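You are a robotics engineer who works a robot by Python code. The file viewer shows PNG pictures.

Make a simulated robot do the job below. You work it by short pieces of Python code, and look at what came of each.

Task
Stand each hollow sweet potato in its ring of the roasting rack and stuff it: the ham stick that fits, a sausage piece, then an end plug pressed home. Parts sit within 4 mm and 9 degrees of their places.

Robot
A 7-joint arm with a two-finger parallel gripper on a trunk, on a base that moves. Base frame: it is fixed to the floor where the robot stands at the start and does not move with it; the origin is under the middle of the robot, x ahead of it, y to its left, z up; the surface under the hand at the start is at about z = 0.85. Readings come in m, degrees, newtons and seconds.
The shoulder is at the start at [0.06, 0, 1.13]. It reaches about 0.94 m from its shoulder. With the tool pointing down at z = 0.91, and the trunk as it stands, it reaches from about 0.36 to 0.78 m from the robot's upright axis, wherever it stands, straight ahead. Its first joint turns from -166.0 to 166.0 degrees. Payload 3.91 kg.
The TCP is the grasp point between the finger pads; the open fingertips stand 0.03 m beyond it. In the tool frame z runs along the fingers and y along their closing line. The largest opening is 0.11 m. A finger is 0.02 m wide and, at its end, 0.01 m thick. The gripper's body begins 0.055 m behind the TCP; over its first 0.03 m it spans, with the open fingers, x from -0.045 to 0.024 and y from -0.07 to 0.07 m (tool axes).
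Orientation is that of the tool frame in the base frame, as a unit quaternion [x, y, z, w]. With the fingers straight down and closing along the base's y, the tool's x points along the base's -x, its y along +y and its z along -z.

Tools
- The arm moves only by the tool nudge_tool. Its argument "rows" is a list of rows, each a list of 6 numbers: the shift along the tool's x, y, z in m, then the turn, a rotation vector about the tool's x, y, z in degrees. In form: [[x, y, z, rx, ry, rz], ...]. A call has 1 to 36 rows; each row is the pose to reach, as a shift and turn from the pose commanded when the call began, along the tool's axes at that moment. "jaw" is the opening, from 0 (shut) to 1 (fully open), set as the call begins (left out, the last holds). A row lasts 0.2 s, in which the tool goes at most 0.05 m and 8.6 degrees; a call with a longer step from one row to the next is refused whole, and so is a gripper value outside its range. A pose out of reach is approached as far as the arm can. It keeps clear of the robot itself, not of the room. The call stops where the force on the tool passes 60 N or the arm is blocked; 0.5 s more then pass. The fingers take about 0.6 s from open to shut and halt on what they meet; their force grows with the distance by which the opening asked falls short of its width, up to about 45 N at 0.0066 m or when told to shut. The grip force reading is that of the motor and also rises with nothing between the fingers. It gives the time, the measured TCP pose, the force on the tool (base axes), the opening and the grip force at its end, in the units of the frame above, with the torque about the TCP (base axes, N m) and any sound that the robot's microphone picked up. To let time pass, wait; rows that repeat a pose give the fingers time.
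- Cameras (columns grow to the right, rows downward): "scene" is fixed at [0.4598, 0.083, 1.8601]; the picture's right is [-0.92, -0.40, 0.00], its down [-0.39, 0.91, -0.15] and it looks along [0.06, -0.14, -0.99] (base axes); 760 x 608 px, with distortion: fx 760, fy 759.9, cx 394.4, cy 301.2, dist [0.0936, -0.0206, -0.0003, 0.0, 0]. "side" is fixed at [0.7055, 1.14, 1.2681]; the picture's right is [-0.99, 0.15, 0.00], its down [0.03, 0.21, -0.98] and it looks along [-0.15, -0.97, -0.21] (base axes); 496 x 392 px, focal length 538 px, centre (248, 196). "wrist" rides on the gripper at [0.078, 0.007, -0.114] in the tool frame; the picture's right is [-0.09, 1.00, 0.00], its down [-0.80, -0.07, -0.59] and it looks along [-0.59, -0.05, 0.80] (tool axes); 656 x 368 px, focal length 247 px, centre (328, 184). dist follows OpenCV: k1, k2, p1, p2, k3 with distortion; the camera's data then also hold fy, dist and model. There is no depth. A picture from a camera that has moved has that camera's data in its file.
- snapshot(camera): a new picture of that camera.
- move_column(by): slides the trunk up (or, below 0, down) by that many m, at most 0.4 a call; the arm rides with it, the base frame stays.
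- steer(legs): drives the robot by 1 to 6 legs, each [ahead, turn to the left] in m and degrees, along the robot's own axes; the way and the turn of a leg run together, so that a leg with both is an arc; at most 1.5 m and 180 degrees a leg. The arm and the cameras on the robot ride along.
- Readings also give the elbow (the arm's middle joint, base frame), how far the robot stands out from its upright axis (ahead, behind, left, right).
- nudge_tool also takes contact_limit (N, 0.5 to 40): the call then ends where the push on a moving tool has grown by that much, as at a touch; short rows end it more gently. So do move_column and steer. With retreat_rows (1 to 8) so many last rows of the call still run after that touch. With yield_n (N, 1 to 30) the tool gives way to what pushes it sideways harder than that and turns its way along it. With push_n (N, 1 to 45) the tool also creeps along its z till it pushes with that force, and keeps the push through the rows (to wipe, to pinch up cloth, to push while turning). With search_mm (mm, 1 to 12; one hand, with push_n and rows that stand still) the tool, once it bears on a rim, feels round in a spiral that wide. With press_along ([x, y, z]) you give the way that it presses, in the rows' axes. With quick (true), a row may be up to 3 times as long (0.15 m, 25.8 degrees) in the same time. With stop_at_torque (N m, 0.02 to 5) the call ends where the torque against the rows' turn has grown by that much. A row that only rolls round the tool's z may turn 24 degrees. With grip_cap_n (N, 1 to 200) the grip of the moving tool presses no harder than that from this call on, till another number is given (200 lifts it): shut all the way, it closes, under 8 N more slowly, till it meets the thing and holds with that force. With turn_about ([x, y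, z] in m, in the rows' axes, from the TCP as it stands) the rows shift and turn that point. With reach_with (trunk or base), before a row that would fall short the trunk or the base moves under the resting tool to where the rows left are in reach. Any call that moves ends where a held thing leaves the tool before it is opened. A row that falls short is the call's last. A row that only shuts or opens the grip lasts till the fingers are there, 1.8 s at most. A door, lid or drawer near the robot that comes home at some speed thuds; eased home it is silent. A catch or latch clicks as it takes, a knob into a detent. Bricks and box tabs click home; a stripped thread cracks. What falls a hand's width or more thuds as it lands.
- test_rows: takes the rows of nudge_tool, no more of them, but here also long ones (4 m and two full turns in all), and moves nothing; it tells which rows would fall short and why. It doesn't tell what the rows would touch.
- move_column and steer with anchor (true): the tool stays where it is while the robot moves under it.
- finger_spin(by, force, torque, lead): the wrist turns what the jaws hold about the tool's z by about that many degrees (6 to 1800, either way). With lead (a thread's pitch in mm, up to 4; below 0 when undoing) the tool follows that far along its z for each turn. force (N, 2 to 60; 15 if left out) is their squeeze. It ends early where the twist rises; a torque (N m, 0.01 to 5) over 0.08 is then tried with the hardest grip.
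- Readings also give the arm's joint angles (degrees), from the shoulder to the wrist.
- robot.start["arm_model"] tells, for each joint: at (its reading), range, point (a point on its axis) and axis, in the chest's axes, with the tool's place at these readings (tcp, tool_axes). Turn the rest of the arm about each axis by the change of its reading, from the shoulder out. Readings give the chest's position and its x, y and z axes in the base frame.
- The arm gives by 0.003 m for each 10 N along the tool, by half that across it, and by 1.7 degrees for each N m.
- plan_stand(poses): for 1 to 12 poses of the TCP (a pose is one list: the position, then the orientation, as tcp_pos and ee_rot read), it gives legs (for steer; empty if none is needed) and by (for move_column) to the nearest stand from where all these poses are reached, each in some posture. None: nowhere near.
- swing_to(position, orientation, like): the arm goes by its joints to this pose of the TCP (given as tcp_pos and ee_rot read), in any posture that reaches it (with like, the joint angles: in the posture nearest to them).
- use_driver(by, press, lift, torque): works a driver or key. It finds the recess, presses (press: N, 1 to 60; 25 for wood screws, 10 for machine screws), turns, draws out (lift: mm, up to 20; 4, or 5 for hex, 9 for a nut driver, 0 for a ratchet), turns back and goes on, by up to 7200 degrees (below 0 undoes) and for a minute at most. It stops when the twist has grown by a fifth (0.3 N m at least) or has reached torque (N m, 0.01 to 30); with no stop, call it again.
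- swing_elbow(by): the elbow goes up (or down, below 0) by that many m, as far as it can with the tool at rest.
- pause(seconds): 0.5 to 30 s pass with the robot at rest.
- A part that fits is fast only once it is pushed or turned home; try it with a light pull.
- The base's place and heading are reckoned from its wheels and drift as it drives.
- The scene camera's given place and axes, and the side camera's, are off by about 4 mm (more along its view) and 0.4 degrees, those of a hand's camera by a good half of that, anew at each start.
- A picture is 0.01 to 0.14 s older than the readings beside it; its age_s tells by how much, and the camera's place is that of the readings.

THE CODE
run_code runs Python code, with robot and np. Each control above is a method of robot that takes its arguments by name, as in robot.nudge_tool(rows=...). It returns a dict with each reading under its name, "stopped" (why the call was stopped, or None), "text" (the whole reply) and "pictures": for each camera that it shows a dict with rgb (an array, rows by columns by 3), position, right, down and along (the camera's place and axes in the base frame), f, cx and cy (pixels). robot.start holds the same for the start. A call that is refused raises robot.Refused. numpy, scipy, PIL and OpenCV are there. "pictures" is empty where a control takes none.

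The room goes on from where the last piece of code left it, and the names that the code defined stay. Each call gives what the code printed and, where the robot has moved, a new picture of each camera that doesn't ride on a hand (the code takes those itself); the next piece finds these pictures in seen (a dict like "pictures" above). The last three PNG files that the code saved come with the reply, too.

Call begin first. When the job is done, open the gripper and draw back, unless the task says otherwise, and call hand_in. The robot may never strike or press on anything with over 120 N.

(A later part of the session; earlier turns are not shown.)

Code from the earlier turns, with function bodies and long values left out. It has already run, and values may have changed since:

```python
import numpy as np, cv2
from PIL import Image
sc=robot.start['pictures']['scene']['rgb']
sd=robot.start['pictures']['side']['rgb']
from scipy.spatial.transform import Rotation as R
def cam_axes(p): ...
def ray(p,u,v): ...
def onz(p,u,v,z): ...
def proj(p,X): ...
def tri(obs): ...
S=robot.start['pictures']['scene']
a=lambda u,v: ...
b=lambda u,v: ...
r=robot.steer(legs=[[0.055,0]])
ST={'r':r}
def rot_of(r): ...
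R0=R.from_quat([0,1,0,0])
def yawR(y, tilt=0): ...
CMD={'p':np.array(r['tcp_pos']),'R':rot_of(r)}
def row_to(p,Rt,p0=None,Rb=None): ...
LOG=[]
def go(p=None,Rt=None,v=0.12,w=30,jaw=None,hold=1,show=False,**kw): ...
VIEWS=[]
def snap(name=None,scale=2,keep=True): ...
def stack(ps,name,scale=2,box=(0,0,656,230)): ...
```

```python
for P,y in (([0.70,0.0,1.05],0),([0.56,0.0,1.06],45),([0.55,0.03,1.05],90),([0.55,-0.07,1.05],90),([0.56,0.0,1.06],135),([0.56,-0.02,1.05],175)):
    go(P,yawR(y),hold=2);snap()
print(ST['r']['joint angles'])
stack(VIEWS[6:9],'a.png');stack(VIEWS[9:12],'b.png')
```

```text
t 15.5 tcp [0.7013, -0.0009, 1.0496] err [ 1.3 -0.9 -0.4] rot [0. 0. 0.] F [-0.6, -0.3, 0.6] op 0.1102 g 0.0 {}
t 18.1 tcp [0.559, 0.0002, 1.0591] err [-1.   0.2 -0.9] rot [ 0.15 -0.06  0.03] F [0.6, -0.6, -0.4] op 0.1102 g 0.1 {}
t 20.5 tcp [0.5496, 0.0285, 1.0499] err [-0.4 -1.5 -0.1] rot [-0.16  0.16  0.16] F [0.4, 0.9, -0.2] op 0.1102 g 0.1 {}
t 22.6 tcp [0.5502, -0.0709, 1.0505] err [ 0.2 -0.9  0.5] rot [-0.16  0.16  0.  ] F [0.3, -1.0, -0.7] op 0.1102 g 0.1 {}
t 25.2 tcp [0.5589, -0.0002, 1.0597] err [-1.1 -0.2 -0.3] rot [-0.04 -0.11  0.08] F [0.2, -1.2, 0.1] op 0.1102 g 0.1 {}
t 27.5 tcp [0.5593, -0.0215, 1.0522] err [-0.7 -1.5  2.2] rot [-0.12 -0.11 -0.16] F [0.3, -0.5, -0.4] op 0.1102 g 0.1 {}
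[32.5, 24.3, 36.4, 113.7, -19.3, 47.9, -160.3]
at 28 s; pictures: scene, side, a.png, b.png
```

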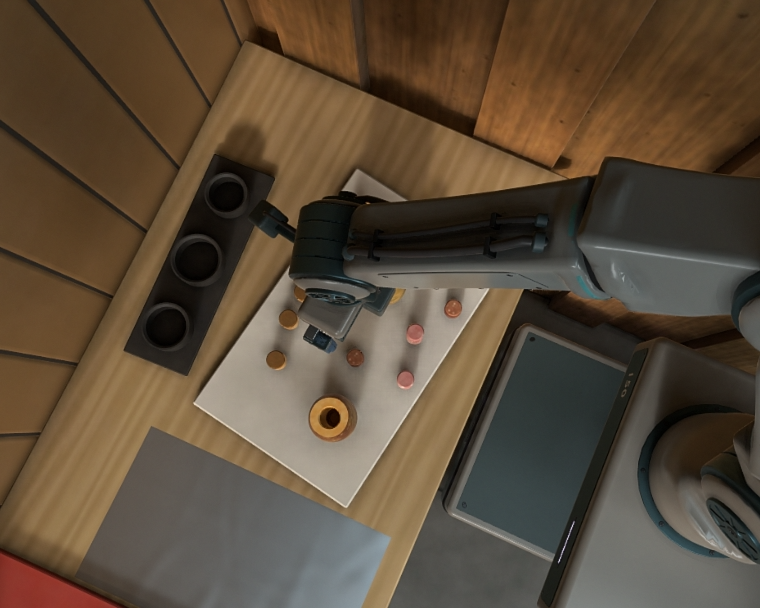

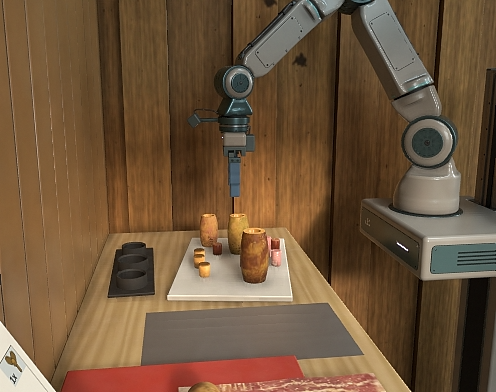

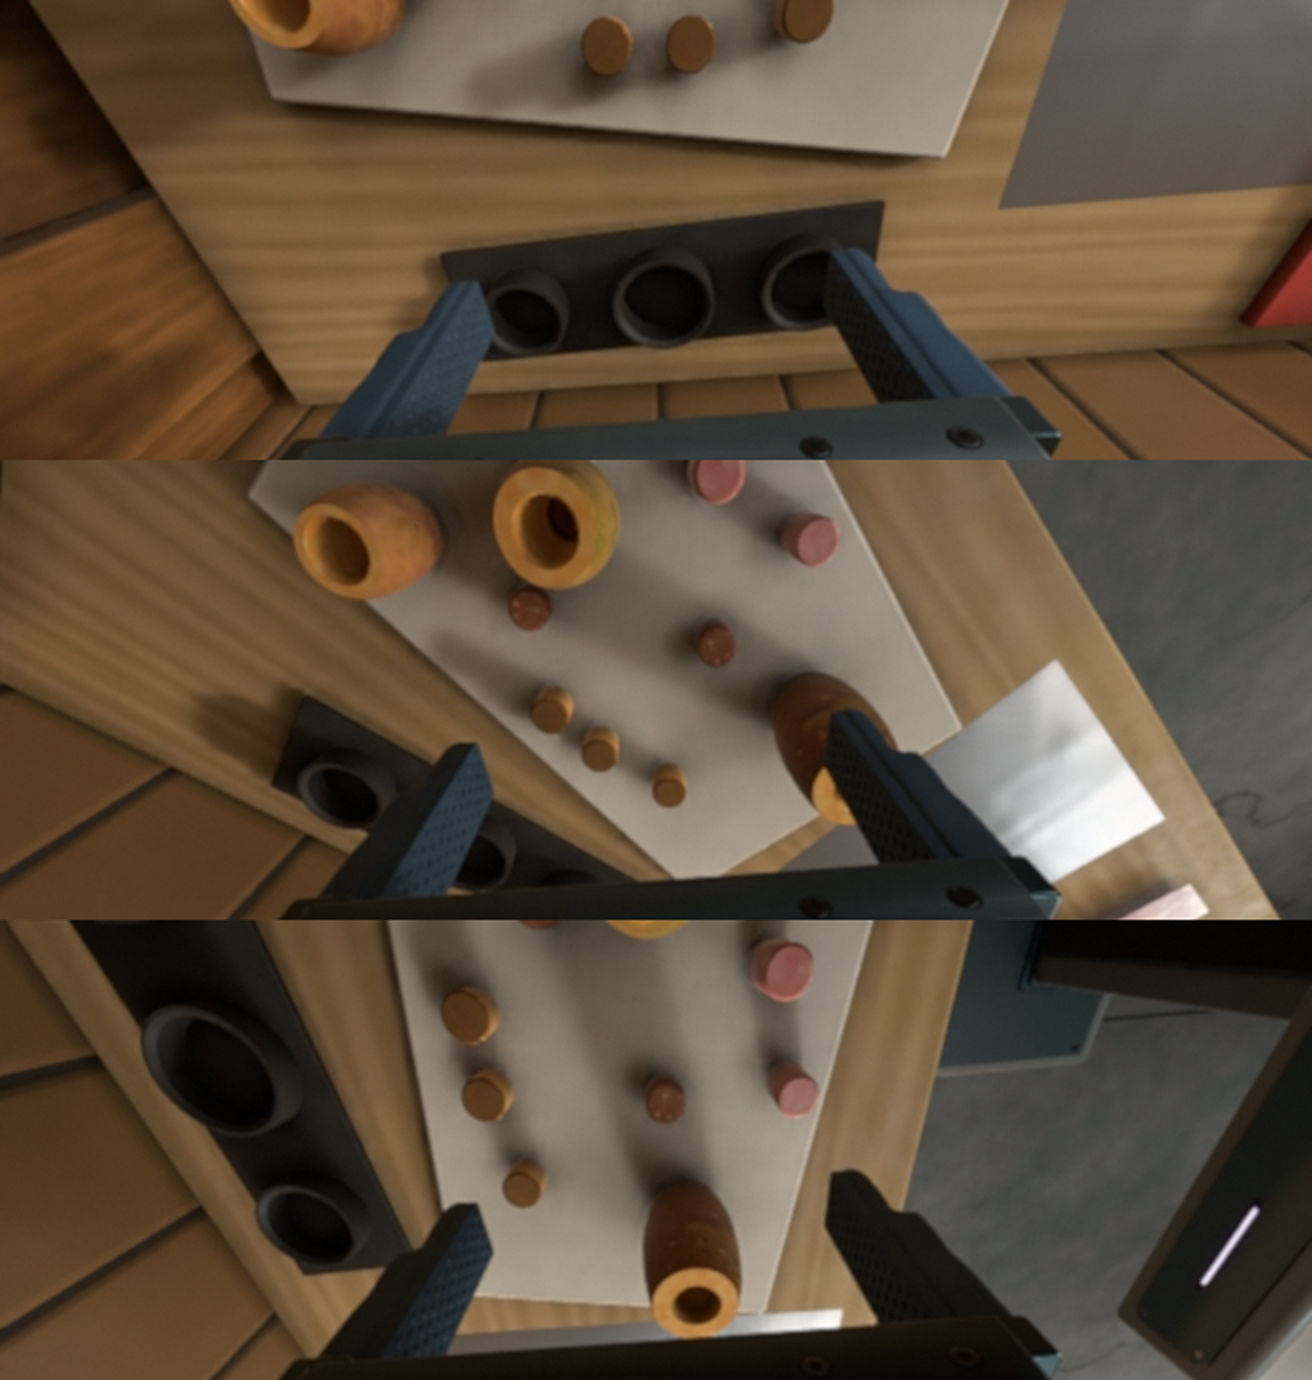

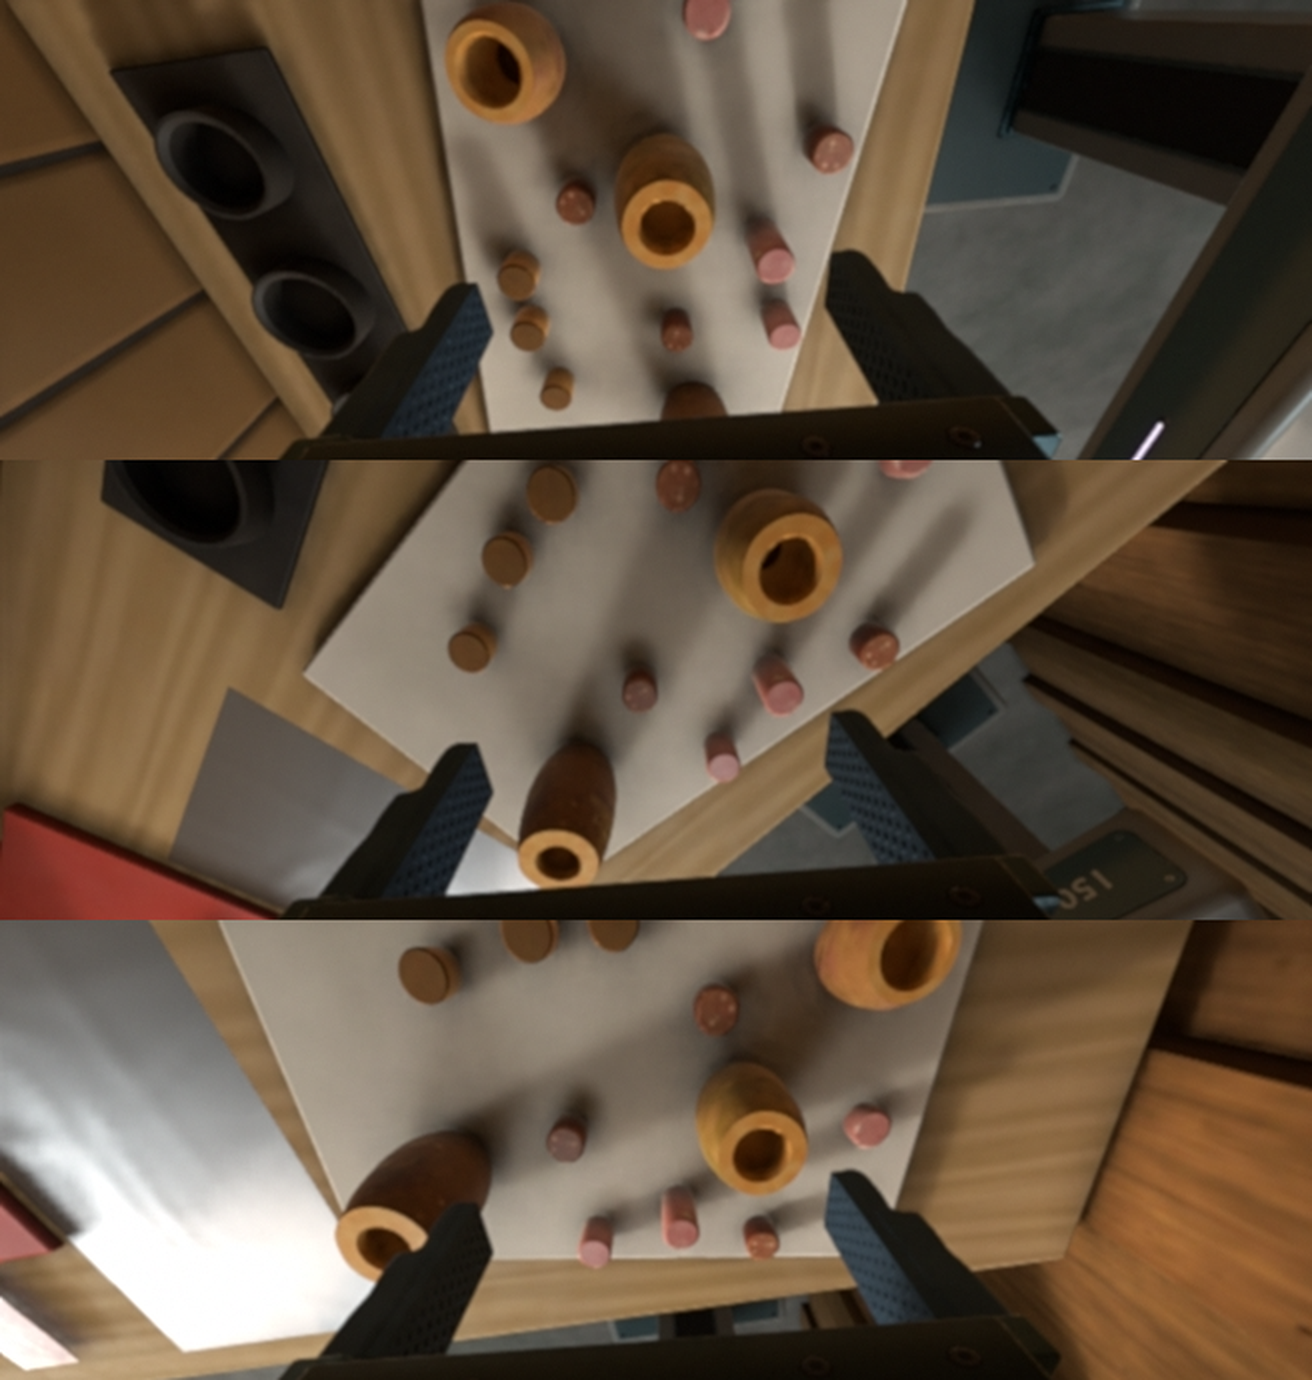

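```python
go([0.56,0.0,1.07],yawR(0),w=40)
from scipy.optimize import least_squares
OBS={0:dict(bc4=(255,92),bc2=(927,151),sausC=(421,164),hamB=(522,229),hamC=(625,188),hamA=(360,276),sausB=(639,296),P3=(793,345),plugC=(710,399)),
1:dict(bc4=(484,69),bc2=(1177,134),sausC=(660,148),hamB=(768,216),hamC=(878,172),hamA=(560,268),P2=(694,366),P3=(1088,337)),
2:dict(hamA=(510,54),P2=(678,127),sausB=(882,78),sausA=(692,208),P1=(554,280),plugA=(768,274),plugC=(932,252),bc1=(1025,329)),
3:dict(hamA=(246,81),P2=(350,163),P1=(298,302),P3=(827,92),sausB=(614,106),sausA=(462,224),plugA=(553,291),plugB=(618,290),plugC=(708,271),bc1=(838,343),rk2=(792,369)),
4:dict(bc3=(97,21),bc1=(884,93),mat=(951,158),rk2=(819,148),rk3=(322,213),rk1=(809,291)),
5:dict(bc1=(1108,72),mat=(1153,141),rk2=(1025,130),rk3=(506,195),rk4=(541,324),rk1=(982,278)),
6:dict(bc3=(273,98),bc1=(945,155),mat=(999,208),rk2=(884,201),rk3=(441,254),plugA=(606,46),plugB=(690,45)),
7:dict(bc3=(249,35),bc2=(961,268),rk3=(306,235),rk4=(272,325),P1=(339,89),P2=(547,67),hamC=(814,81),sausA=(529,150),sausB=(716,188),plugA=(550,254),plugB=(599,295),plugC=(669,332)),
8:dict(hamB=(785,50),hamC=(796,176),sausB=(666,184),plugA=(466,96),plugB=(484,178),plugC=(522,269),P3=(696,382),rk1=(305,354)),
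9:dict(P1=(489,69),P2=(667,225),sausC=(832,153),sausA=(574,205),hamB=(775,264),hamC=(784,333),plugA=(516,281),plugB=(526,335),plugC=(555,395),rk4=(110,71),rk3=(267,47)),
10:dict(rk2=(281,148),rk1=(101,39),bc1=(304,215),mat=(230,228),bc4=(1034,105),plugA=(551,33),plugB=(504,99),plugC=(469,191),P2=(788,109),P3=(558,399),sausC=(877,191),hamB=(784,235),hamC=(723,306),sausB=(639,234)),
11:dict(plugC=(425,56),sausA=(716,90),P2=(760,233),hamA=(869,207),sausB=(565,226),hamB=(682,314),hamC=(595,334),sausC=(762,325))}
# nominal camera in tool frame
ts=[v['R'].inv().apply(v['position']-v['tcp']) for v in VIEWS];print(np.array(ts))
Rs=R.from_matrix([v['cmd_R'].inv().as_matrix()@cam_axes(v).T for v in VIEWS]);RC0=Rs.mean();print((RC0.inv()*Rs).as_rotvec(degrees=True))
TC0=np.mean(ts,0)
HE=np.zeros(6)
def cam(v,he=None,dp=None):
    he=HE if he is None else he
    Rc=v['cmd_R']*RC0*R.from_rotvec(he[3:6]);pos=v['cmd_p']+v['cmd_R'].apply(TC0+he[:3])
    if dp is not None: pos=pos+dp[:3];Rc=R.from_rotvec(dp[3:])*Rc
    M=Rc.as_matrix().T
    return dict(position=pos,right=M[0],down=M[1],along=M[2],f=246.9,cx=328. +(he[6] if len(he)>6 else 0),cy=184.+(he[7] if len(he)>6 else 0),rgb=v['rgb'])
names=sorted({n for o in OBS.values() for n in o})
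px=lambda uv:(np.array(uv)+.5)/2-.5
X0=np.array([tri([(cam(VIEWS[i]),*px(o[n])) for i,o in OBS.items() if n in o])[0] for n in names])
def res(x):
    he=x[:6];X=x[6:].reshape(-1,3);out=[]
    for i,o in OBS.items():
        c=cam(VIEWS[i],he);out.append((proj(c,X[[names.index(n) for n in o]])-px(list(o.values()))).ravel())
    return np.concatenate(out+[he[:3]/0.003*0.4,he[3:]/0.006*0.4])
x0=np.r_[np.zeros(6),X0.ravel()];print('rms0',res(x0).std())
s=least_squares(res,x0,loss='soft_l1',f_scale=0.7);print('rms',res(s.x).std(),s.x[:3]*1000,np.degrees(s.x[3:6]))
HE=s.x[:6];PT=dict(zip(names,s.x[6:].reshape(-1,3)))
for n in names:print(n,PT[n])
```

```text
t 32.7 tcp [0.559, -0.0009, 1.0709] err [-1.  -0.9  0.9] rot [-0.11 -0.23 -0.11] F [0.0, -0.3, -0.5] op 0.1102 g 0.1 {}
[[ 0.0781  0.0069 -0.1134]
 [ 0.0787  0.0069 -0.1141]
 [ 0.0793  0.007  -0.1118]
 [ 0.0775  0.0089 -0.1118]
 [ 0.0769  0.0078 -0.1135]
 [ 0.078   0.0068 -0.1135]
 [ 0.0793  0.0087 -0.1145]
 [ 0.0772  0.0067 -0.1143]
 [ 0.0758  0.0068 -0.1135]
 [ 0.0782  0.008  -0.1124]
 [ 0.0775  0.0053 -0.1138]
 [ 0.0765  0.0051 -0.1129]]
[[-0.0326 -0.115  -0.069 ]
 [ 0.0377 -0.0511 -0.0312]
 [ 0.0216 -0.1156 -0.0364]
 [ 0.0092 -0.0403  0.0237]
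 [-0.0197  0.0315  0.0736]
 [-0.0119 -0.0698 -0.0466]
 [-0.084  -0.0662  0.0308]
 [-0.0774  0.1106  0.1002]
 [ 0.0722  0.2159  0.0266]
 [ 0.1182  0.0888 -0.0378]
 [-0.0364  0.0215 -0.137 ]
 [ 0.003  -0.0102  0.103 ]]
rms0 1.2841187776637792
rms 0.5887977336603643 [-3.2284  1.0232 -0.    ] [0.1076 0.0638 0.088 ]
P1 [ 0.6089 -0.1304  0.9351]
P2 [ 0.544  -0.0664  0.9492]
P3 [0.5345 0.1137 0.9627]
bc1 [0.7118 0.1715 0.8563]
bc2 [0.4779 0.2097 0.8572]
bc3 [ 0.6482 -0.2023  0.8603]
bc4 [ 0.414  -0.1609  0.8602]
hamA [ 0.5178 -0.1416  0.8761]
hamB [ 0.4858 -0.0234  0.9067]
hamC [0.4734 0.0343 0.8917]
mat [0.7505 0.2199 0.8457]
plugA [ 0.6391 -0.0167  0.8846]
plugB [0.6421 0.0229 0.8846]
plugC [0.6341 0.0772 0.884 ]
rk1 [0.8245 0.1437 0.8555]
rk2 [0.737  0.1424 0.8511]
rk3 [ 0.7454 -0.1451  0.8557]
rk4 [ 0.8284 -0.142   0.8621]
sausA [ 0.5951 -0.0586  0.8844]
sausB [0.543  0.0343 0.8836]
sausC [ 0.4539 -0.074   0.884 ]
at 33 s; pictures: scene, side
```

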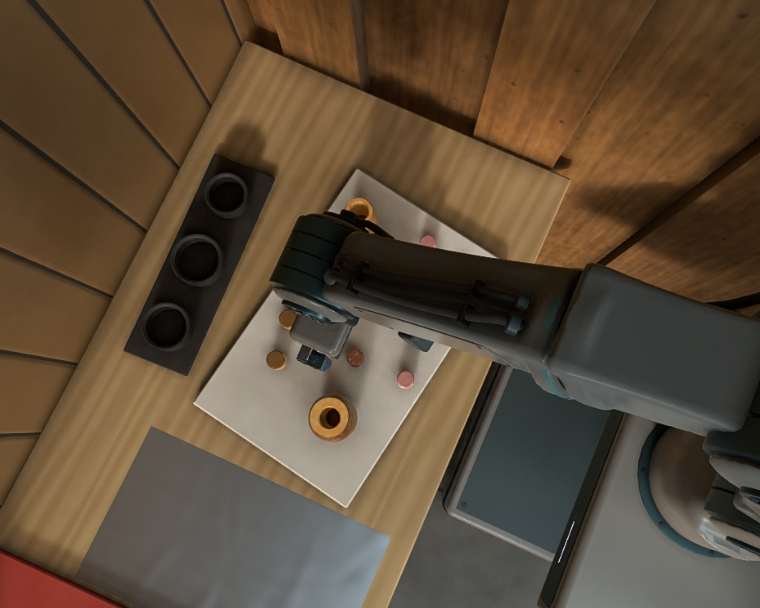

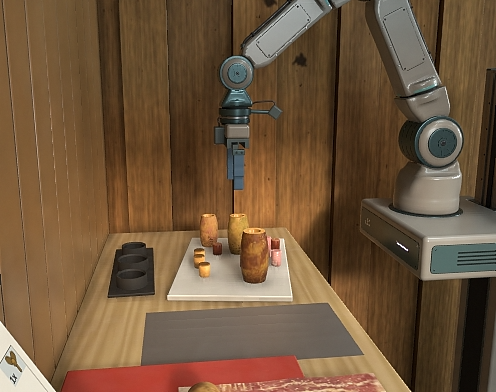

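```python
print(ST['r']['ee_rot'])
Rt=yawR(0,15);print(Rt.apply([0,0,1]))
if Rt.apply([0,0,1])[0]>0: Rt=yawR(0,-15)
RTILT=Rt
off=Rt.apply(TC0+HE[:3]);print(off,Rt.apply([0,0,0.03]))
i0=len(VIEWS)
for n,z in (('P3',1.015),('P2',1.015),('P1',1.015)):
    go([PT[n][0]-off[0],PT[n][1]-off[1],1.05],Rt)
    go([PT[n][0]-off[0],PT[n][1]-off[1],z],Rt,hold=2);snap()
    go([PT[n][0]-off[0],PT[n][1]-off[1],1.05],Rt)
def crop(v,X,half=50,scale=6,gam=1.0,marks=None):
    c=cam(v);u=proj(c,X)[0];u0,v0=int(round(u[0]))-half,int(round(u[1]))-half
    M=np.array([[scale,0,(-u0+.5)*scale-.5],[0,scale,(-v0+.5)*scale-.5]],float)
    im=cv2.warpAffine(v['rgb'],M,(2*half*scale,2*half*scale),flags=cv2.INTER_CUBIC)
    im=(255*(im/255.)**gam).astype(np.uint8)
    for P,col in (marks or []):
        for q in proj(c,P):
            q=M@np.r_[q,1];cv2.circle(im,(int(round(q[0])),int(round(q[1]))),1,col,-1)
    return im
def circ(x,y,z,r,n=36):
    t=np.linspace(0,2*np.pi,n,endpoint=False);return np.stack([x+r*np.cos(t),y+r*np.sin(t),np.full(n,z)],1)
ims=[crop(VIEWS[i0+k],PT[n],half=42,scale=6,gam=0.55) for k,n in enumerate(['P3','P2','P1'])]
Image.fromarray(np.hstack(ims)).save('a.png');stack(VIEWS[i0:],'b.png')
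```

```text
[0.001, 1.0, -0.001, 0.002]
[-0.2588  0.     -0.9659]
[-0.0427  0.0081  0.1287] [-0.0078  0.     -0.029 ]
t 34.5 tcp [0.5772, 0.106, 1.0521] err [0.1 0.4 2.1] rot [-0.13 -0.18 -0.1 ] F [-1.0, 0.5, 0.1] op 0.1102 g 0.2 {}
t 35.4 tcp [0.5765, 0.1057, 1.0155] err [-0.6  0.1  0.5] rot [-0.24 -0.18 -0.08] F [0.1, -0.2, -0.7] op 0.1102 g 0.1 {}
t 36.2 tcp [0.5763, 0.1047, 1.0506] err [-0.8 -0.9  0.6] rot [-0.24 -0.18 -0.08] F [-0.3, 0.2, 0.3] op 0.1102 g 0.1 {}
t 38.7 tcp [0.5859, -0.073, 1.0505] err [-0.8  1.5  0.5] rot [-0.13 -0.18 -0.1 ] F [-0.5, 0.1, -0.2] op 0.1102 g 0.0 {}
t 39.5 tcp [0.5867, -0.0765, 1.0144] err [ 0.  -2.  -0.6] rot [-0.13 -0.18 -0.1 ] F [0.6, 1.0, 0.6] op 0.1102 g 0.1 {}
t 40.3 tcp [0.5857, -0.0742, 1.0497] err [-1.   0.3 -0.3] rot [-0.24 -0.18 -0.08] F [-0.2, -0.2, -0.3] op 0.1102 g 0.0 {}
t 42.0 tcp [0.6511, -0.1393, 1.0498] err [-0.5 -0.8 -0.2] rot [-0.24 -0.18 -0.08] F [-0.3, 0.9, 0.1] op 0.1102 g 0.1 {}
t 42.9 tcp [0.6484, -0.139, 1.0155] err [-3.2 -0.5  0.5] rot [-0.13 -0.18 -0.1 ] F [0.0, -0.1, 0.0] op 0.1102 g 0.1 {}
t 43.8 tcp [0.6507, -0.1385, 1.0502] err [-0.9  0.   0.2] rot [-0.24 -0.18 -0.08] F [0.2, 0.0, -0.6] op 0.1102 g 0.1 {}
at 44 s; pictures: scene, side, a.png, b.png
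```

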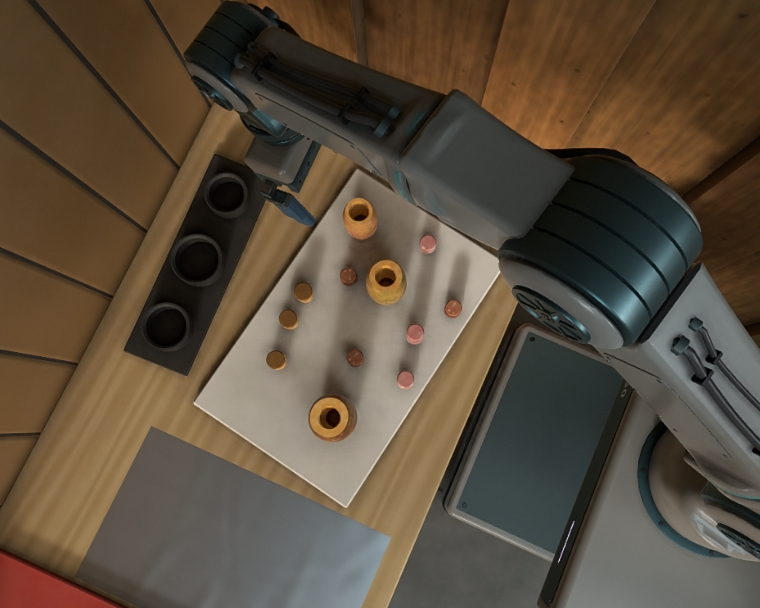

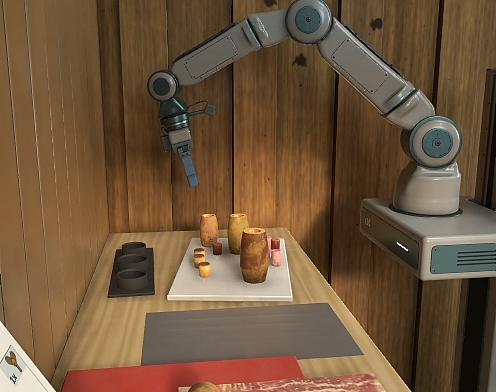

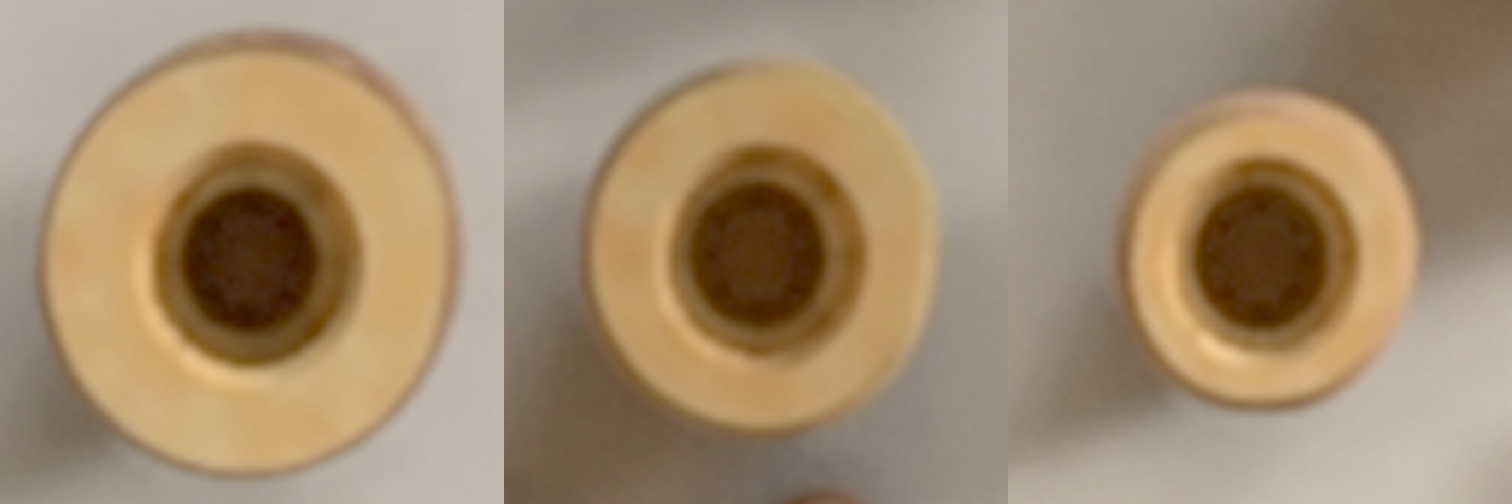

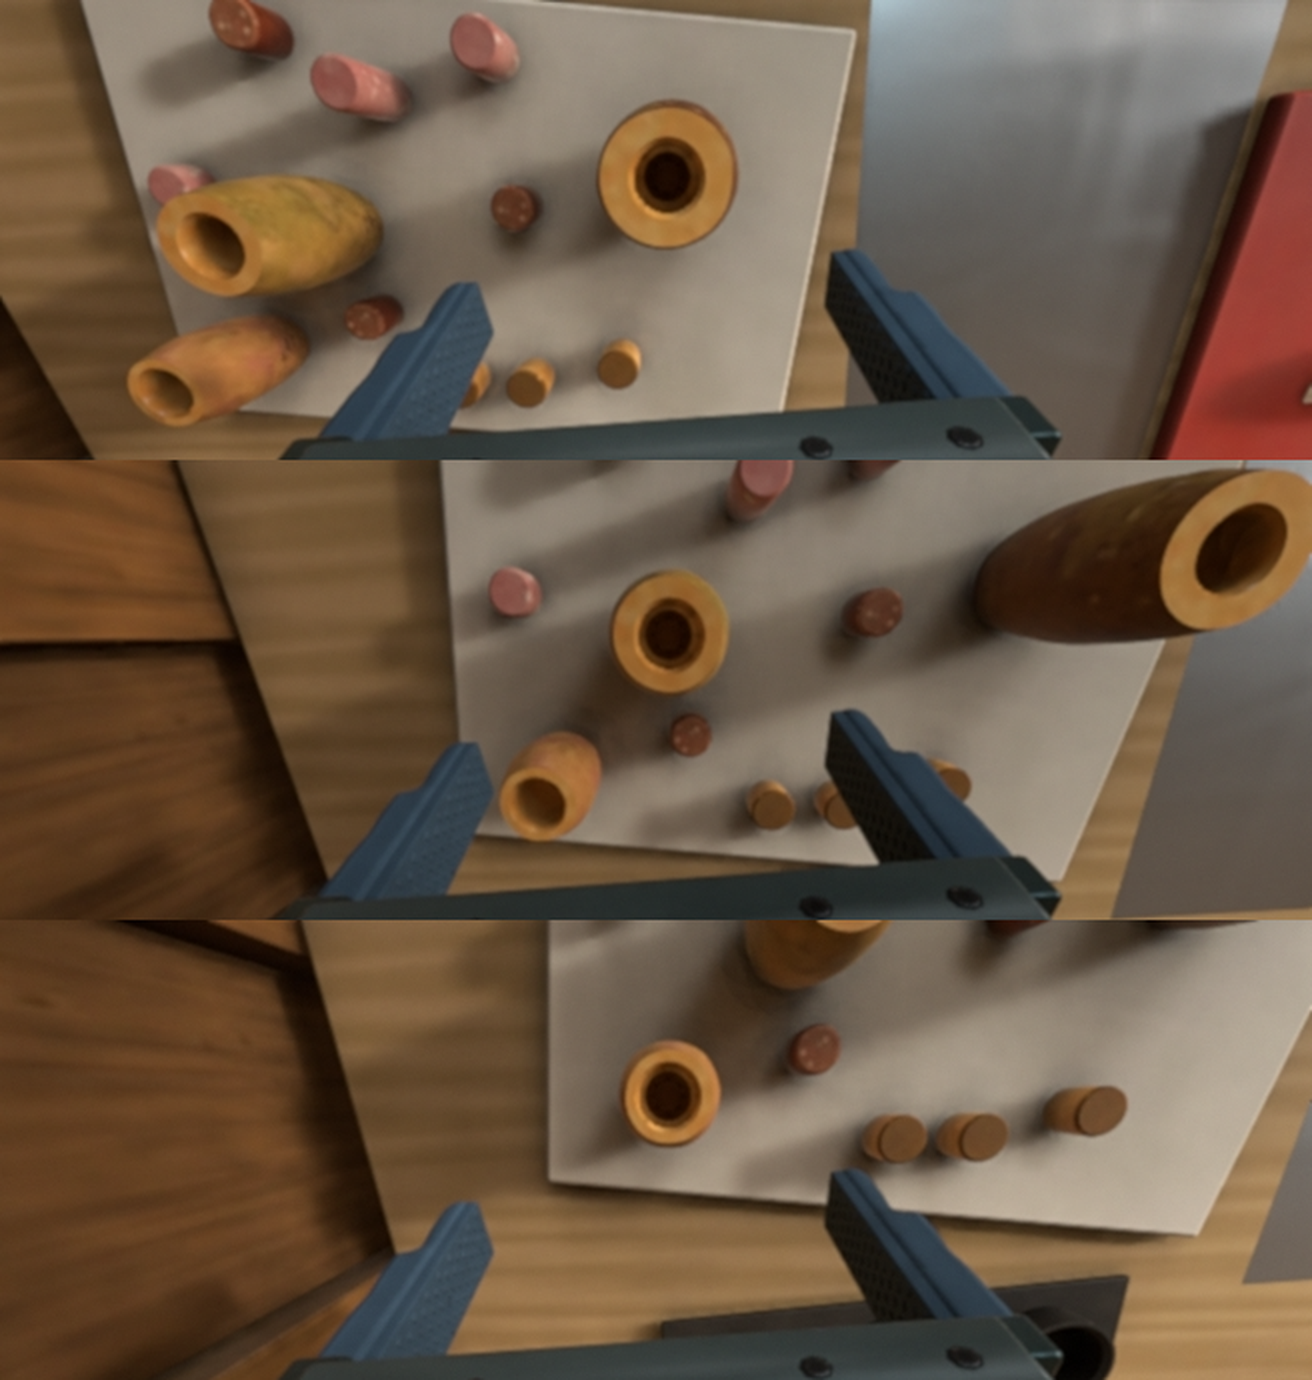

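```python
_go0=go
def go(p=None,Rt=None,**kw):
    tgt_R=GOAL['R'] if Rt is None else Rt
    tgt_p=GOAL['p'] if p is None else np.array(p,float)
    r=_go0(tgt_p,tgt_R,**kw);GOAL['R']=tgt_R;GOAL['p']=CMD['p'].copy()
    if not r['stopped'] and np.linalg.norm(r['ft_force'])<4 and 'push_n' not in kw and 'yield_n' not in kw:
        CMD['p']=CMD['p']+0.15*(np.array(r['tcp_pos'])-CMD['p'])
        CMD['R']=R.from_rotvec(0.4*(rot_of(r)*CMD['R'].inv()).as_rotvec())*CMD['R']
    return r
GOAL={'p':CMD['p'].copy(),'R':CMD['R']}
# carry the seen drift into the tracked pose
e=np.array([m-c for c,m in LOG[-10:]]);print(e.mean(0),e.std(0))
CMD['p']=CMD['p']+e.mean(0);CMD['R']=R.from_rotvec(np.radians([-0.18,-0.18,-0.09]))*CMD['R']
for k,v in enumerate(VIEWS):
    if k>=12: v['cmd_R']=R.from_rotvec(np.radians([-0.18,-0.18,-0.09]))*v['cmd_R'];v['cmd_p']=v['cmd_p']+e.mean(0)
    elif k>=7: v['cmd_R']=v['R']
go([0.70,-0.095,1.05],R0)
i0=len(VIEWS)
go([0.775,-0.095,1.0],R0);
for y in (-0.095,0.0,0.095):
    go([0.775,y,0.94],R0,hold=2);snap()
go([0.775,0.095,1.03],R0)
RG={'r1':np.array([0.787,-0.095,0.877]),'r2':np.array([0.784,0.0,0.877]),'r3':np.array([0.781,0.095,0.877])}
ims=[crop(VIEWS[i0+k],RG[n],half=55,scale=4,gam=0.5) for k,n in enumerate(RG)]
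Image.fromarray(np.hstack(ims)).save('a.png');stack(VIEWS[i0:],'b.png')
```

```text
[-0.0009 -0.0003  0.0004] [0.0008 0.0009 0.0007]
t 45.0 tcp [0.6994, -0.0934, 1.0502] err [-0.6  1.6  0.2] rot [ 0.11  0.23 -0.23] F [-0.3, 0.2, -0.2] op 0.1102 g 0.1 {}
t 46.7 tcp [0.7746, -0.0948, 0.9998] err [-0.4  0.2 -0.2] rot [ 0.11  0.23 -0.23] F [0.2, -0.1, 0.1] op 0.1102 g 0.1 {}
t 47.8 tcp [0.7747, -0.0952, 0.9397] err [-0.3 -0.2 -0.3] rot [ 0.11  0.23 -0.23] F [-0.4, -0.1, 0.9] op 0.1102 g 0.0 {}
t 49.5 tcp [0.7758, 0.0006, 0.9418] err [0.8 0.6 1.8] rot [0.11 0.11 0.46] F [0.5, 0.1, 0.4] op 0.1102 g 0.1 {}
t 51.2 tcp [0.7739, 0.0946, 0.9393] err [-1.1 -0.4 -0.7] rot [0.11 0.11 0.46] F [1.0, 0.1, 0.1] op 0.1102 g 0.0 {}
t 52.8 tcp [0.7743, 0.0954, 1.0295] err [-0.7  0.4 -0.5] rot [ 0.   -0.23  0.11] F [1.1, -0.6, 0.9] op 0.1102 g 0.1 {}
at 53 s; pictures: scene, side, a.png, b.png
```

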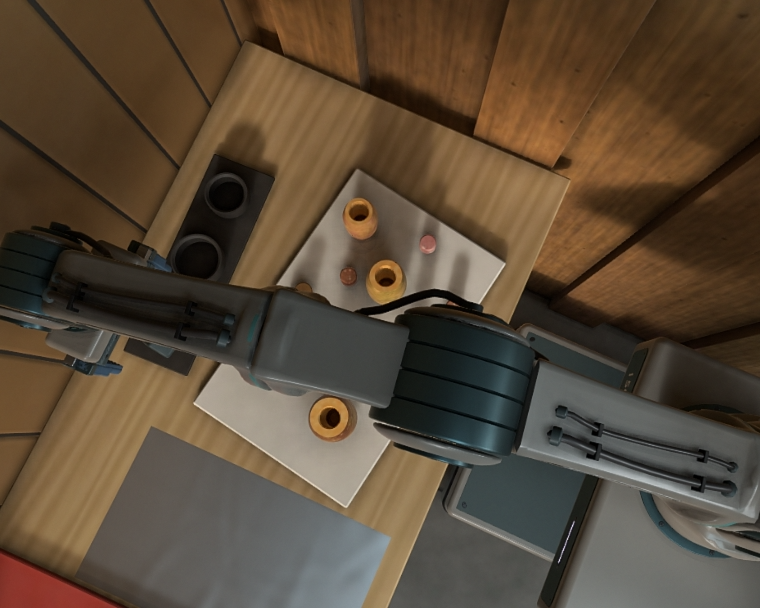

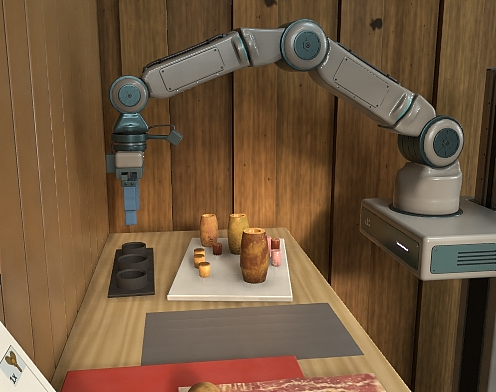

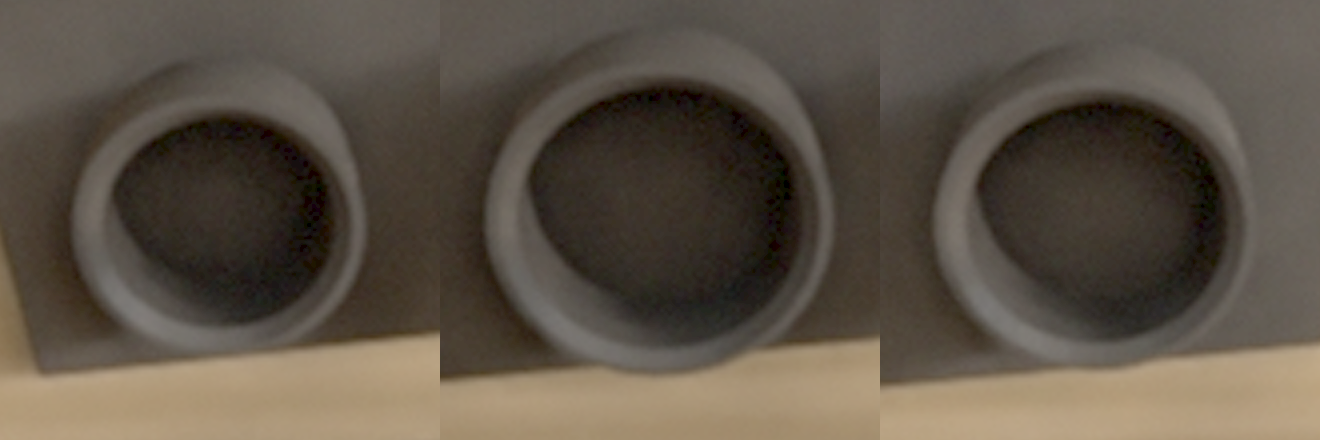

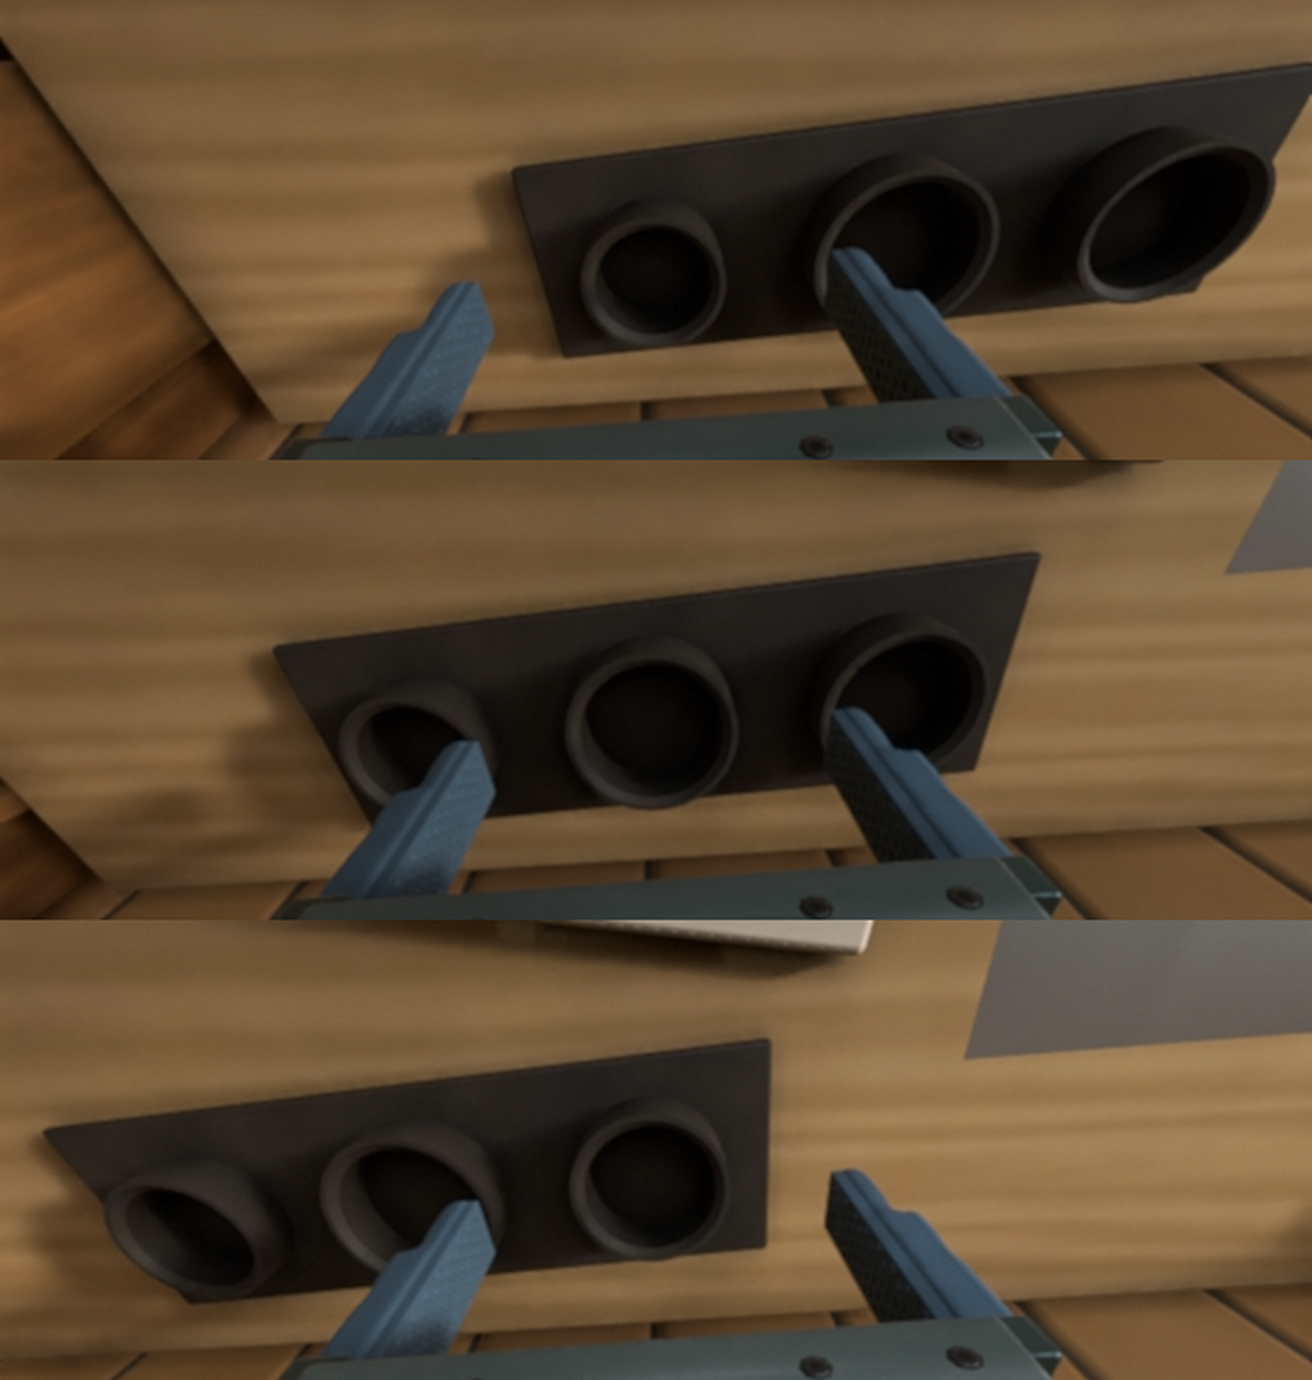

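```python
dR=R.from_rotvec(np.radians([-0.18,-0.18,-0.09]))
nom=[R0]*7+[yawR(y) for y in (45,90,90,135,175)]+[RTILT]*3+[R0]*3
for k,v in enumerate(VIEWS):
    Rtool=R.from_matrix(cam_axes(v).T)*RC0.inv()
    print(k,'cam-derived',np.round((Rtool*nom[k].inv()).as_rotvec(degrees=True),2),'reading',np.round((v['R']*nom[k].inv()).as_rotvec(degrees=True),2))
e=np.array([m-c for c,m in LOG[:-6]]);print(len(e),e.mean(0),e.std(0))
# replay the last six moves on the dead-reckoned pose
p_true=LOG[-7][0].copy();R_true=RTILT
p_b=p_true+np.array([m-c for c,m in LOG[-16:-6]]).mean(0);R_b=dR*RTILT
p_true=p_true+e.mean(0)
rr=[[0.11,0.23,-0.23]]*3+[[0.11,0.11,0.46]]*2+[[0,-0.23,0.11]];TR=[]
for (c,m),q in zip(LOG[-6:],rr):
    p_true=p_true+R_true.apply(R_b.inv().apply(c-p_b));R_true=R_true*R_b.inv()*R0
    print(p_true,(m-p_true)*1000,np.round((R_true*R0.inv()).as_rotvec(degrees=True),2),q);TR.append((p_true,R_true))
    p_b=c+0.15*(m-c);R_b=R.from_rotvec(0.4*np.radians(q))*R0
E0=e.mean(0)
```

```text
0 cam-derived [-0.14 -0.02 -0.01] reading [0. 0. 0.]
1 cam-derived [-0.06  0.04 -0.01] reading [0. 0. 0.]
2 cam-derived [-0.11  0.03 -0.04] reading [0. 0. 0.]
3 cam-derived [-0.02  0.01 -0.04] reading [0. 0. 0.]
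4 cam-derived [ 0.07 -0.03 -0.04] reading [0. 0. 0.]
5 cam-derived [-0.08 -0.   -0.  ] reading [0. 0. 0.]
6 cam-derived [-0.04 -0.08 -0.06] reading [0. 0. 0.]
7 cam-derived [ 0.16  0.04 -0.01] reading [ 0.15 -0.06  0.03]
8 cam-derived [-0.06  0.2   0.11] reading [-0.16  0.16  0.16]
9 cam-derived [-0.11  0.06  0.08] reading [-0.16  0.16  0.  ]
10 cam-derived [ 0.07 -0.03  0.12] reading [-0.04 -0.11  0.08]
11 cam-derived [-0.05  0.01 -0.09] reading [-0.12 -0.11 -0.16]
12 cam-derived [-0.14 -0.03 -0.11] reading [-0.24 -0.18 -0.08]
13 cam-derived [-0.18 -0.08 -0.15] reading [-0.13 -0.18 -0.1 ]
14 cam-derived [-0.1  -0.19 -0.14] reading [-0.13 -0.18 -0.1 ]
15 cam-derived [ 0.16  0.29 -0.1 ] reading [ 0.11  0.23 -0.23]
16 cam-derived [0.09 0.17 0.31] reading [0.11 0.11 0.46]
17 cam-derived [0.04 0.3  0.37] reading [0.11 0.11 0.46]
22 [-0.0005 -0.0004  0.0003] [0.0008 0.0008 0.0009]
[ 0.7003 -0.0951  1.0499] [-0.8602  1.6915  0.2916] [0.18 0.18 0.09] [0.11, 0.23, -0.23]
[ 0.7753 -0.095   0.9998] [-0.6736  0.1741  0.0368] [0.14 0.09 0.18] [0.11, 0.23, -0.23]
[ 0.7753 -0.0949  0.9398] [-0.6381 -0.293  -0.0933] [ 0.09 -0.    0.27] [0.11, 0.23, -0.23]
[0.7748 0.0001 0.9399] [1.0238 0.4788 1.8815] [ 0.05 -0.1   0.37] [0.11, 0.11, 0.46]
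[0.7744 0.095  0.9397] [-0.4559 -0.4304 -0.356 ] [ 0.   -0.14  0.18] [0.11, 0.11, 0.46]
[0.7742 0.0952 1.0298] [ 0.0695  0.2486 -0.261 ] [-0.04 -0.18 -0.  ] [0, -0.23, 0.11]
at 53 s; pictures: none, as the robot has not moved
```

```python
from scipy.ndimage import map_coordinates, gaussian_filter
def edge_pts(img,U,Nn,rng=3.0,sign=0,ch=None):
    im=img.astype(float);ts=np.arange(-rng-1,rng+1.01,0.25)
    Q=U[:,None,:]+ts[None,:,None]*Nn[:,None,:];T=np.stack([-Nn[:,1],Nn[:,0]],1)
    prof=0
    for o in (-0.7,0,0.7):
        Qo=Q+o*T[:,None,:]
        prof=prof+np.stack([map_coordinates(im[...,c],[Qo[...,1],Qo[...,0]],order=3,mode='nearest') for c in range(3)],-1)/3
    g=(prof[:,8:]-prof[:,:-8])/2;tt=ts[4:-4]
    if ch is not None: G=g@np.array(ch,float)
    elif sign: G=sign*g.mean(-1)
    else: G=np.linalg.norm(g,axis=-1)/1.73
    k=G.argmax(1);ok=(k>0)&(k<len(tt)-1);k=np.clip(k,1,len(tt)-2);i=np.arange(len(k))
    a_,b_,c_=G[i,k-1],G[i,k],G[i,k+1];d=np.clip(0.5*(a_-c_)/np.minimum(a_-2*b_+c_,-1e-6),-1,1)
    return U+(tt[k]+0.25*d)[:,None]*Nn,b_*ok
for k,(A,B) in {4:((322,213),(819,148)),5:((506,195),(1025,130)),6:((441,254),(884,201)),15:((513,168),(1308,64)),16:((274,190),(1039,93)),17:((44,212),(769,119))}.items():
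    A=px(A);B=px(B);U=A+np.linspace(0.05,0.95,60)[:,None]*(B-A);d=(B-A)/np.linalg.norm(B-A);n=np.array([-d[1],d[0]])
    E,g=edge_pts(VIEWS[k]['rgb'],U,np.tile(n,(60,1)),sign=-1)
    out=[]
    for Rr in (R0,VIEWS[k]['R'],TR[k-13][1] if k>=15 else R0):
        v=dict(VIEWS[k]);v['cmd_R']=Rr;c=cam(v);W=np.array([onz(c,*q,0.847) for q in E[g>3]])
        f=np.polyfit(W[:,1],W[:,0],1);out.append((round(np.degrees(np.arctan(f[0])),2),round(f[1],4)))
    print(k,out)
```

```text
4 [(np.float64(-1.9), np.float64(0.742)), (np.float64(-1.9), np.float64(0.742)), (np.float64(-1.9), np.float64(0.742))]
5 [(np.float64(-1.88), np.float64(0.7424)), (np.float64(-1.88), np.float64(0.7424)), (np.float64(-1.88), np.float64(0.7424))]
6 [(np.float64(-1.9), np.float64(0.7419)), (np.float64(-1.9), np.float64(0.7419)), (np.float64(-1.9), np.float64(0.7419))]
15 [(np.float64(-1.97), np.float64(0.7419)), (np.float64(-1.71), np.float64(0.742)), (np.float64(-2.22), np.float64(0.7415))]
16 [(np.float64(-1.46), np.float64(0.7418)), (np.float64(-1.89), np.float64(0.7416)), (np.float64(-1.81), np.float64(0.7419))]
17 [(np.float64(-1.46), np.float64(0.7417)), (np.float64(-1.9), np.float64(0.7422)), (np.float64(-1.64), np.float64(0.7422))]
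at 53 s; pictures: none, as the robot has not moved
```

```python
CMD['p']=TR[-1][0].copy();CMD['R']=R.from_rotvec(np.radians([0,-0.2,0.05]))*R0;GOAL={'p':CMD['p'].copy(),'R':R0}
def go(p=None,Rt=None,**kw):
    tgt_R=GOAL['R'] if Rt is None else Rt
    tgt_p=GOAL['p'] if p is None else np.array(p,float)
    r=_go0(tgt_p,tgt_R,**kw);GOAL['R']=tgt_R;GOAL['p']=CMD['p'].copy()
    if not r['stopped'] and np.linalg.norm(r['ft_force'])<3 and 'push_n' not in kw and 'yield_n' not in kw:
        CMD['p']=CMD['p']+0.12*(np.array(r['tcp_pos'])-CMD['p'])
    return r
def fixview(v):
    Rt=R.from_matrix(cam_axes(v).T)*RC0.inv();v['cmd_R']=R.concatenate([Rt,v['R']]).mean()
for k,v in enumerate(VIEWS):
    if k<7: v['cmd_R']=R0
    else: fixview(v)
    if k<12: v['cmd_p']=v['cmd_p']+E0
    elif k<15: v['cmd_p']=v['cmd_p']-np.array([-0.0009,-0.0003,0.0004])+E0
    else: v['cmd_p']=TR[k-13][0]
_snap=snap
def snap(*a,**k):
    v=_snap(*a,**k);fixview(v);return v
# mask of the open gripper in the wrist picture
MASK=np.zeros((368,656),np.uint8)
cv2.fillPoly(MASK,[np.array([(0,368),(130,222),(158,215),(192,166),(210,160),(226,137),(241,137),(251,165),(229,212),(436,198),(409,153),(412,121),(432,121),(448,142),(462,143),(507,195),(535,212),(656,368)],np.int32)],1)
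def circ_obs(v,q,he=None,rng=2.5,arc=None,gmin=2.0,mask=True,n=60,**kw):
    c=cam(v,he);P=circ(*q,n=n);U=proj(c,P);U2=proj(c,circ(q[0],q[1],q[2],q[3]*1.02,n=n))
    T=np.roll(U,-1,0)-np.roll(U,1,0);Nn=np.stack([T[:,1],-T[:,0]],1);Nn/=np.linalg.norm(Nn,axis=1)[:,None];Nn*=np.sign((Nn*(U2-U)).sum(1))[:,None]
    ok=(U[:,0]>4)&(U[:,0]<651)&(U[:,1]>4)&(U[:,1]<300)&((P-c['position'])@c['along']>0.02)
    if mask is True: mask=MASK
    if mask is not None: ok&=mask[np.clip(U[:,1].astype(int),0,367),np.clip(U[:,0].astype(int),0,655)]==0
    if arc is not None:
        d=c['position'][:2]-np.array(q[:2]);d/=np.linalg.norm(d);cs=((P[:,:2]-np.array(q[:2]))/q[3])@d
        ok&=(cs>=arc[0])&(cs<=arc[1])
    idx=np.where(ok)[0]
    if len(idx)==0: return idx,np.zeros((0,2)),np.zeros((0,2)),np.zeros(0)
    E,g=edge_pts(v['rgb'],U[idx],Nn[idx],rng=rng,**kw);m=g>gmin
    return idx[m],E[m],Nn[idx][m],g[m]
def fit_circle(q,views,fix=(),iters=4,rng=3,n=60,**kw):
    q=np.array(q,float);free=[i for i in range(4) if i not in fix]
    for it in range(iters):
        obs=[(cam(v),)+circ_obs(v,q,rng=rng if it<2 else 1.8,n=n,**kw) for v in views]
        def f(x):
            qq=q.copy();qq[free]=x;P=circ(*qq,n=n)
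            return np.concatenate([((proj(c,P[i])-E)*Nn).sum(1) for c,i,E,Nn,g in obs if len(i)])
        s=least_squares(f,q[free],loss='cauchy',f_scale=0.4,x_scale=0.001);q[free]=s.x
    return q,round(float(np.median(np.abs(s.fun))),2),len(s.fun)
# redo the point fit with the better view poses
s=least_squares(res,np.r_[HE,np.array([PT[n] for n in names]).ravel()],loss='soft_l1',f_scale=0.7);print('rms',res(s.x).std(),s.x[:3]*1000,np.degrees(s.x[3:6]))
HE=s.x[:6];PT=dict(zip(names,s.x[6:].reshape(-1,3)))
for n in names:print(n,PT[n])
RF={}
for n,r0 in (('r1',0.027),('r2',0.033),('r3',0.030)):
    vs=[VIEWS[k] for k in (4,5,6,7,8,9,15,16,17)]
    qi=fit_circle([*RG[n],r0-0.004],vs,sign=1,arc=(0.0,1),gmin=1.2);qo=fit_circle([*RG[n],r0],vs,sign=-1,arc=(-1,0.3),gmin=1.2);print(n,qi,qo);RF[n]=(qi[0],qo[0])
ims=[np.hstack([crop(VIEWS[k],RG[n],half=55,scale=4,gam=0.5,marks=[(circ(*RF[n][0]),(255,0,0)),(circ(*RF[n][1]),(0,255,0))]) for k,n in zip(ks,RG)]) for ks in ((15,16,17),(9,8,15))]
Image.fromarray(np.vstack(ims)).save('a.png')
```

```text
rms 0.537104873245521 [-3.1292  0.7256  0.7062] [0.1051 0.0843 0.134 ]
P1 [ 0.6084 -0.131   0.9345]
P2 [ 0.5435 -0.0669  0.9484]
P3 [0.5339 0.1131 0.9623]
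bc1 [0.7113 0.1708 0.8562]
bc2 [0.4774 0.2092 0.8573]
bc3 [ 0.6474 -0.202   0.8605]
bc4 [ 0.4134 -0.1617  0.859 ]
hamA [ 0.5172 -0.1422  0.8757]
hamB [ 0.4852 -0.0241  0.9063]
hamC [0.4729 0.0338 0.8913]
mat [0.7499 0.2193 0.8456]
plugA [ 0.6385 -0.0172  0.884 ]
plugB [0.6416 0.0224 0.8841]
plugC [0.6337 0.0768 0.8831]
rk1 [0.8248 0.1441 0.8535]
rk2 [0.7364 0.1418 0.8511]
rk3 [ 0.7449 -0.1458  0.8547]
rk4 [ 0.8286 -0.1428  0.8603]
sausA [ 0.5946 -0.0591  0.8836]
sausB [0.5425 0.0338 0.8832]
sausC [ 0.4532 -0.0746  0.8832]
r1 (array([ 0.7869, -0.0943,  0.8791,  0.0234]), 0.24, 204) (array([ 0.7874, -0.0955,  0.8779,  0.0284]), 0.38, 187)
r2 (array([0.7842, 0.0003, 0.8787, 0.0288]), 0.39, 224) (array([ 0.7843, -0.0008,  0.879 ,  0.0332]), 0.33, 175)
r3 (array([0.7821, 0.0953, 0.8768, 0.0267]), 0.28, 182) (array([0.782 , 0.0947, 0.8788, 0.0298]), 0.37, 113)
at 53 s; pictures: a.png
```

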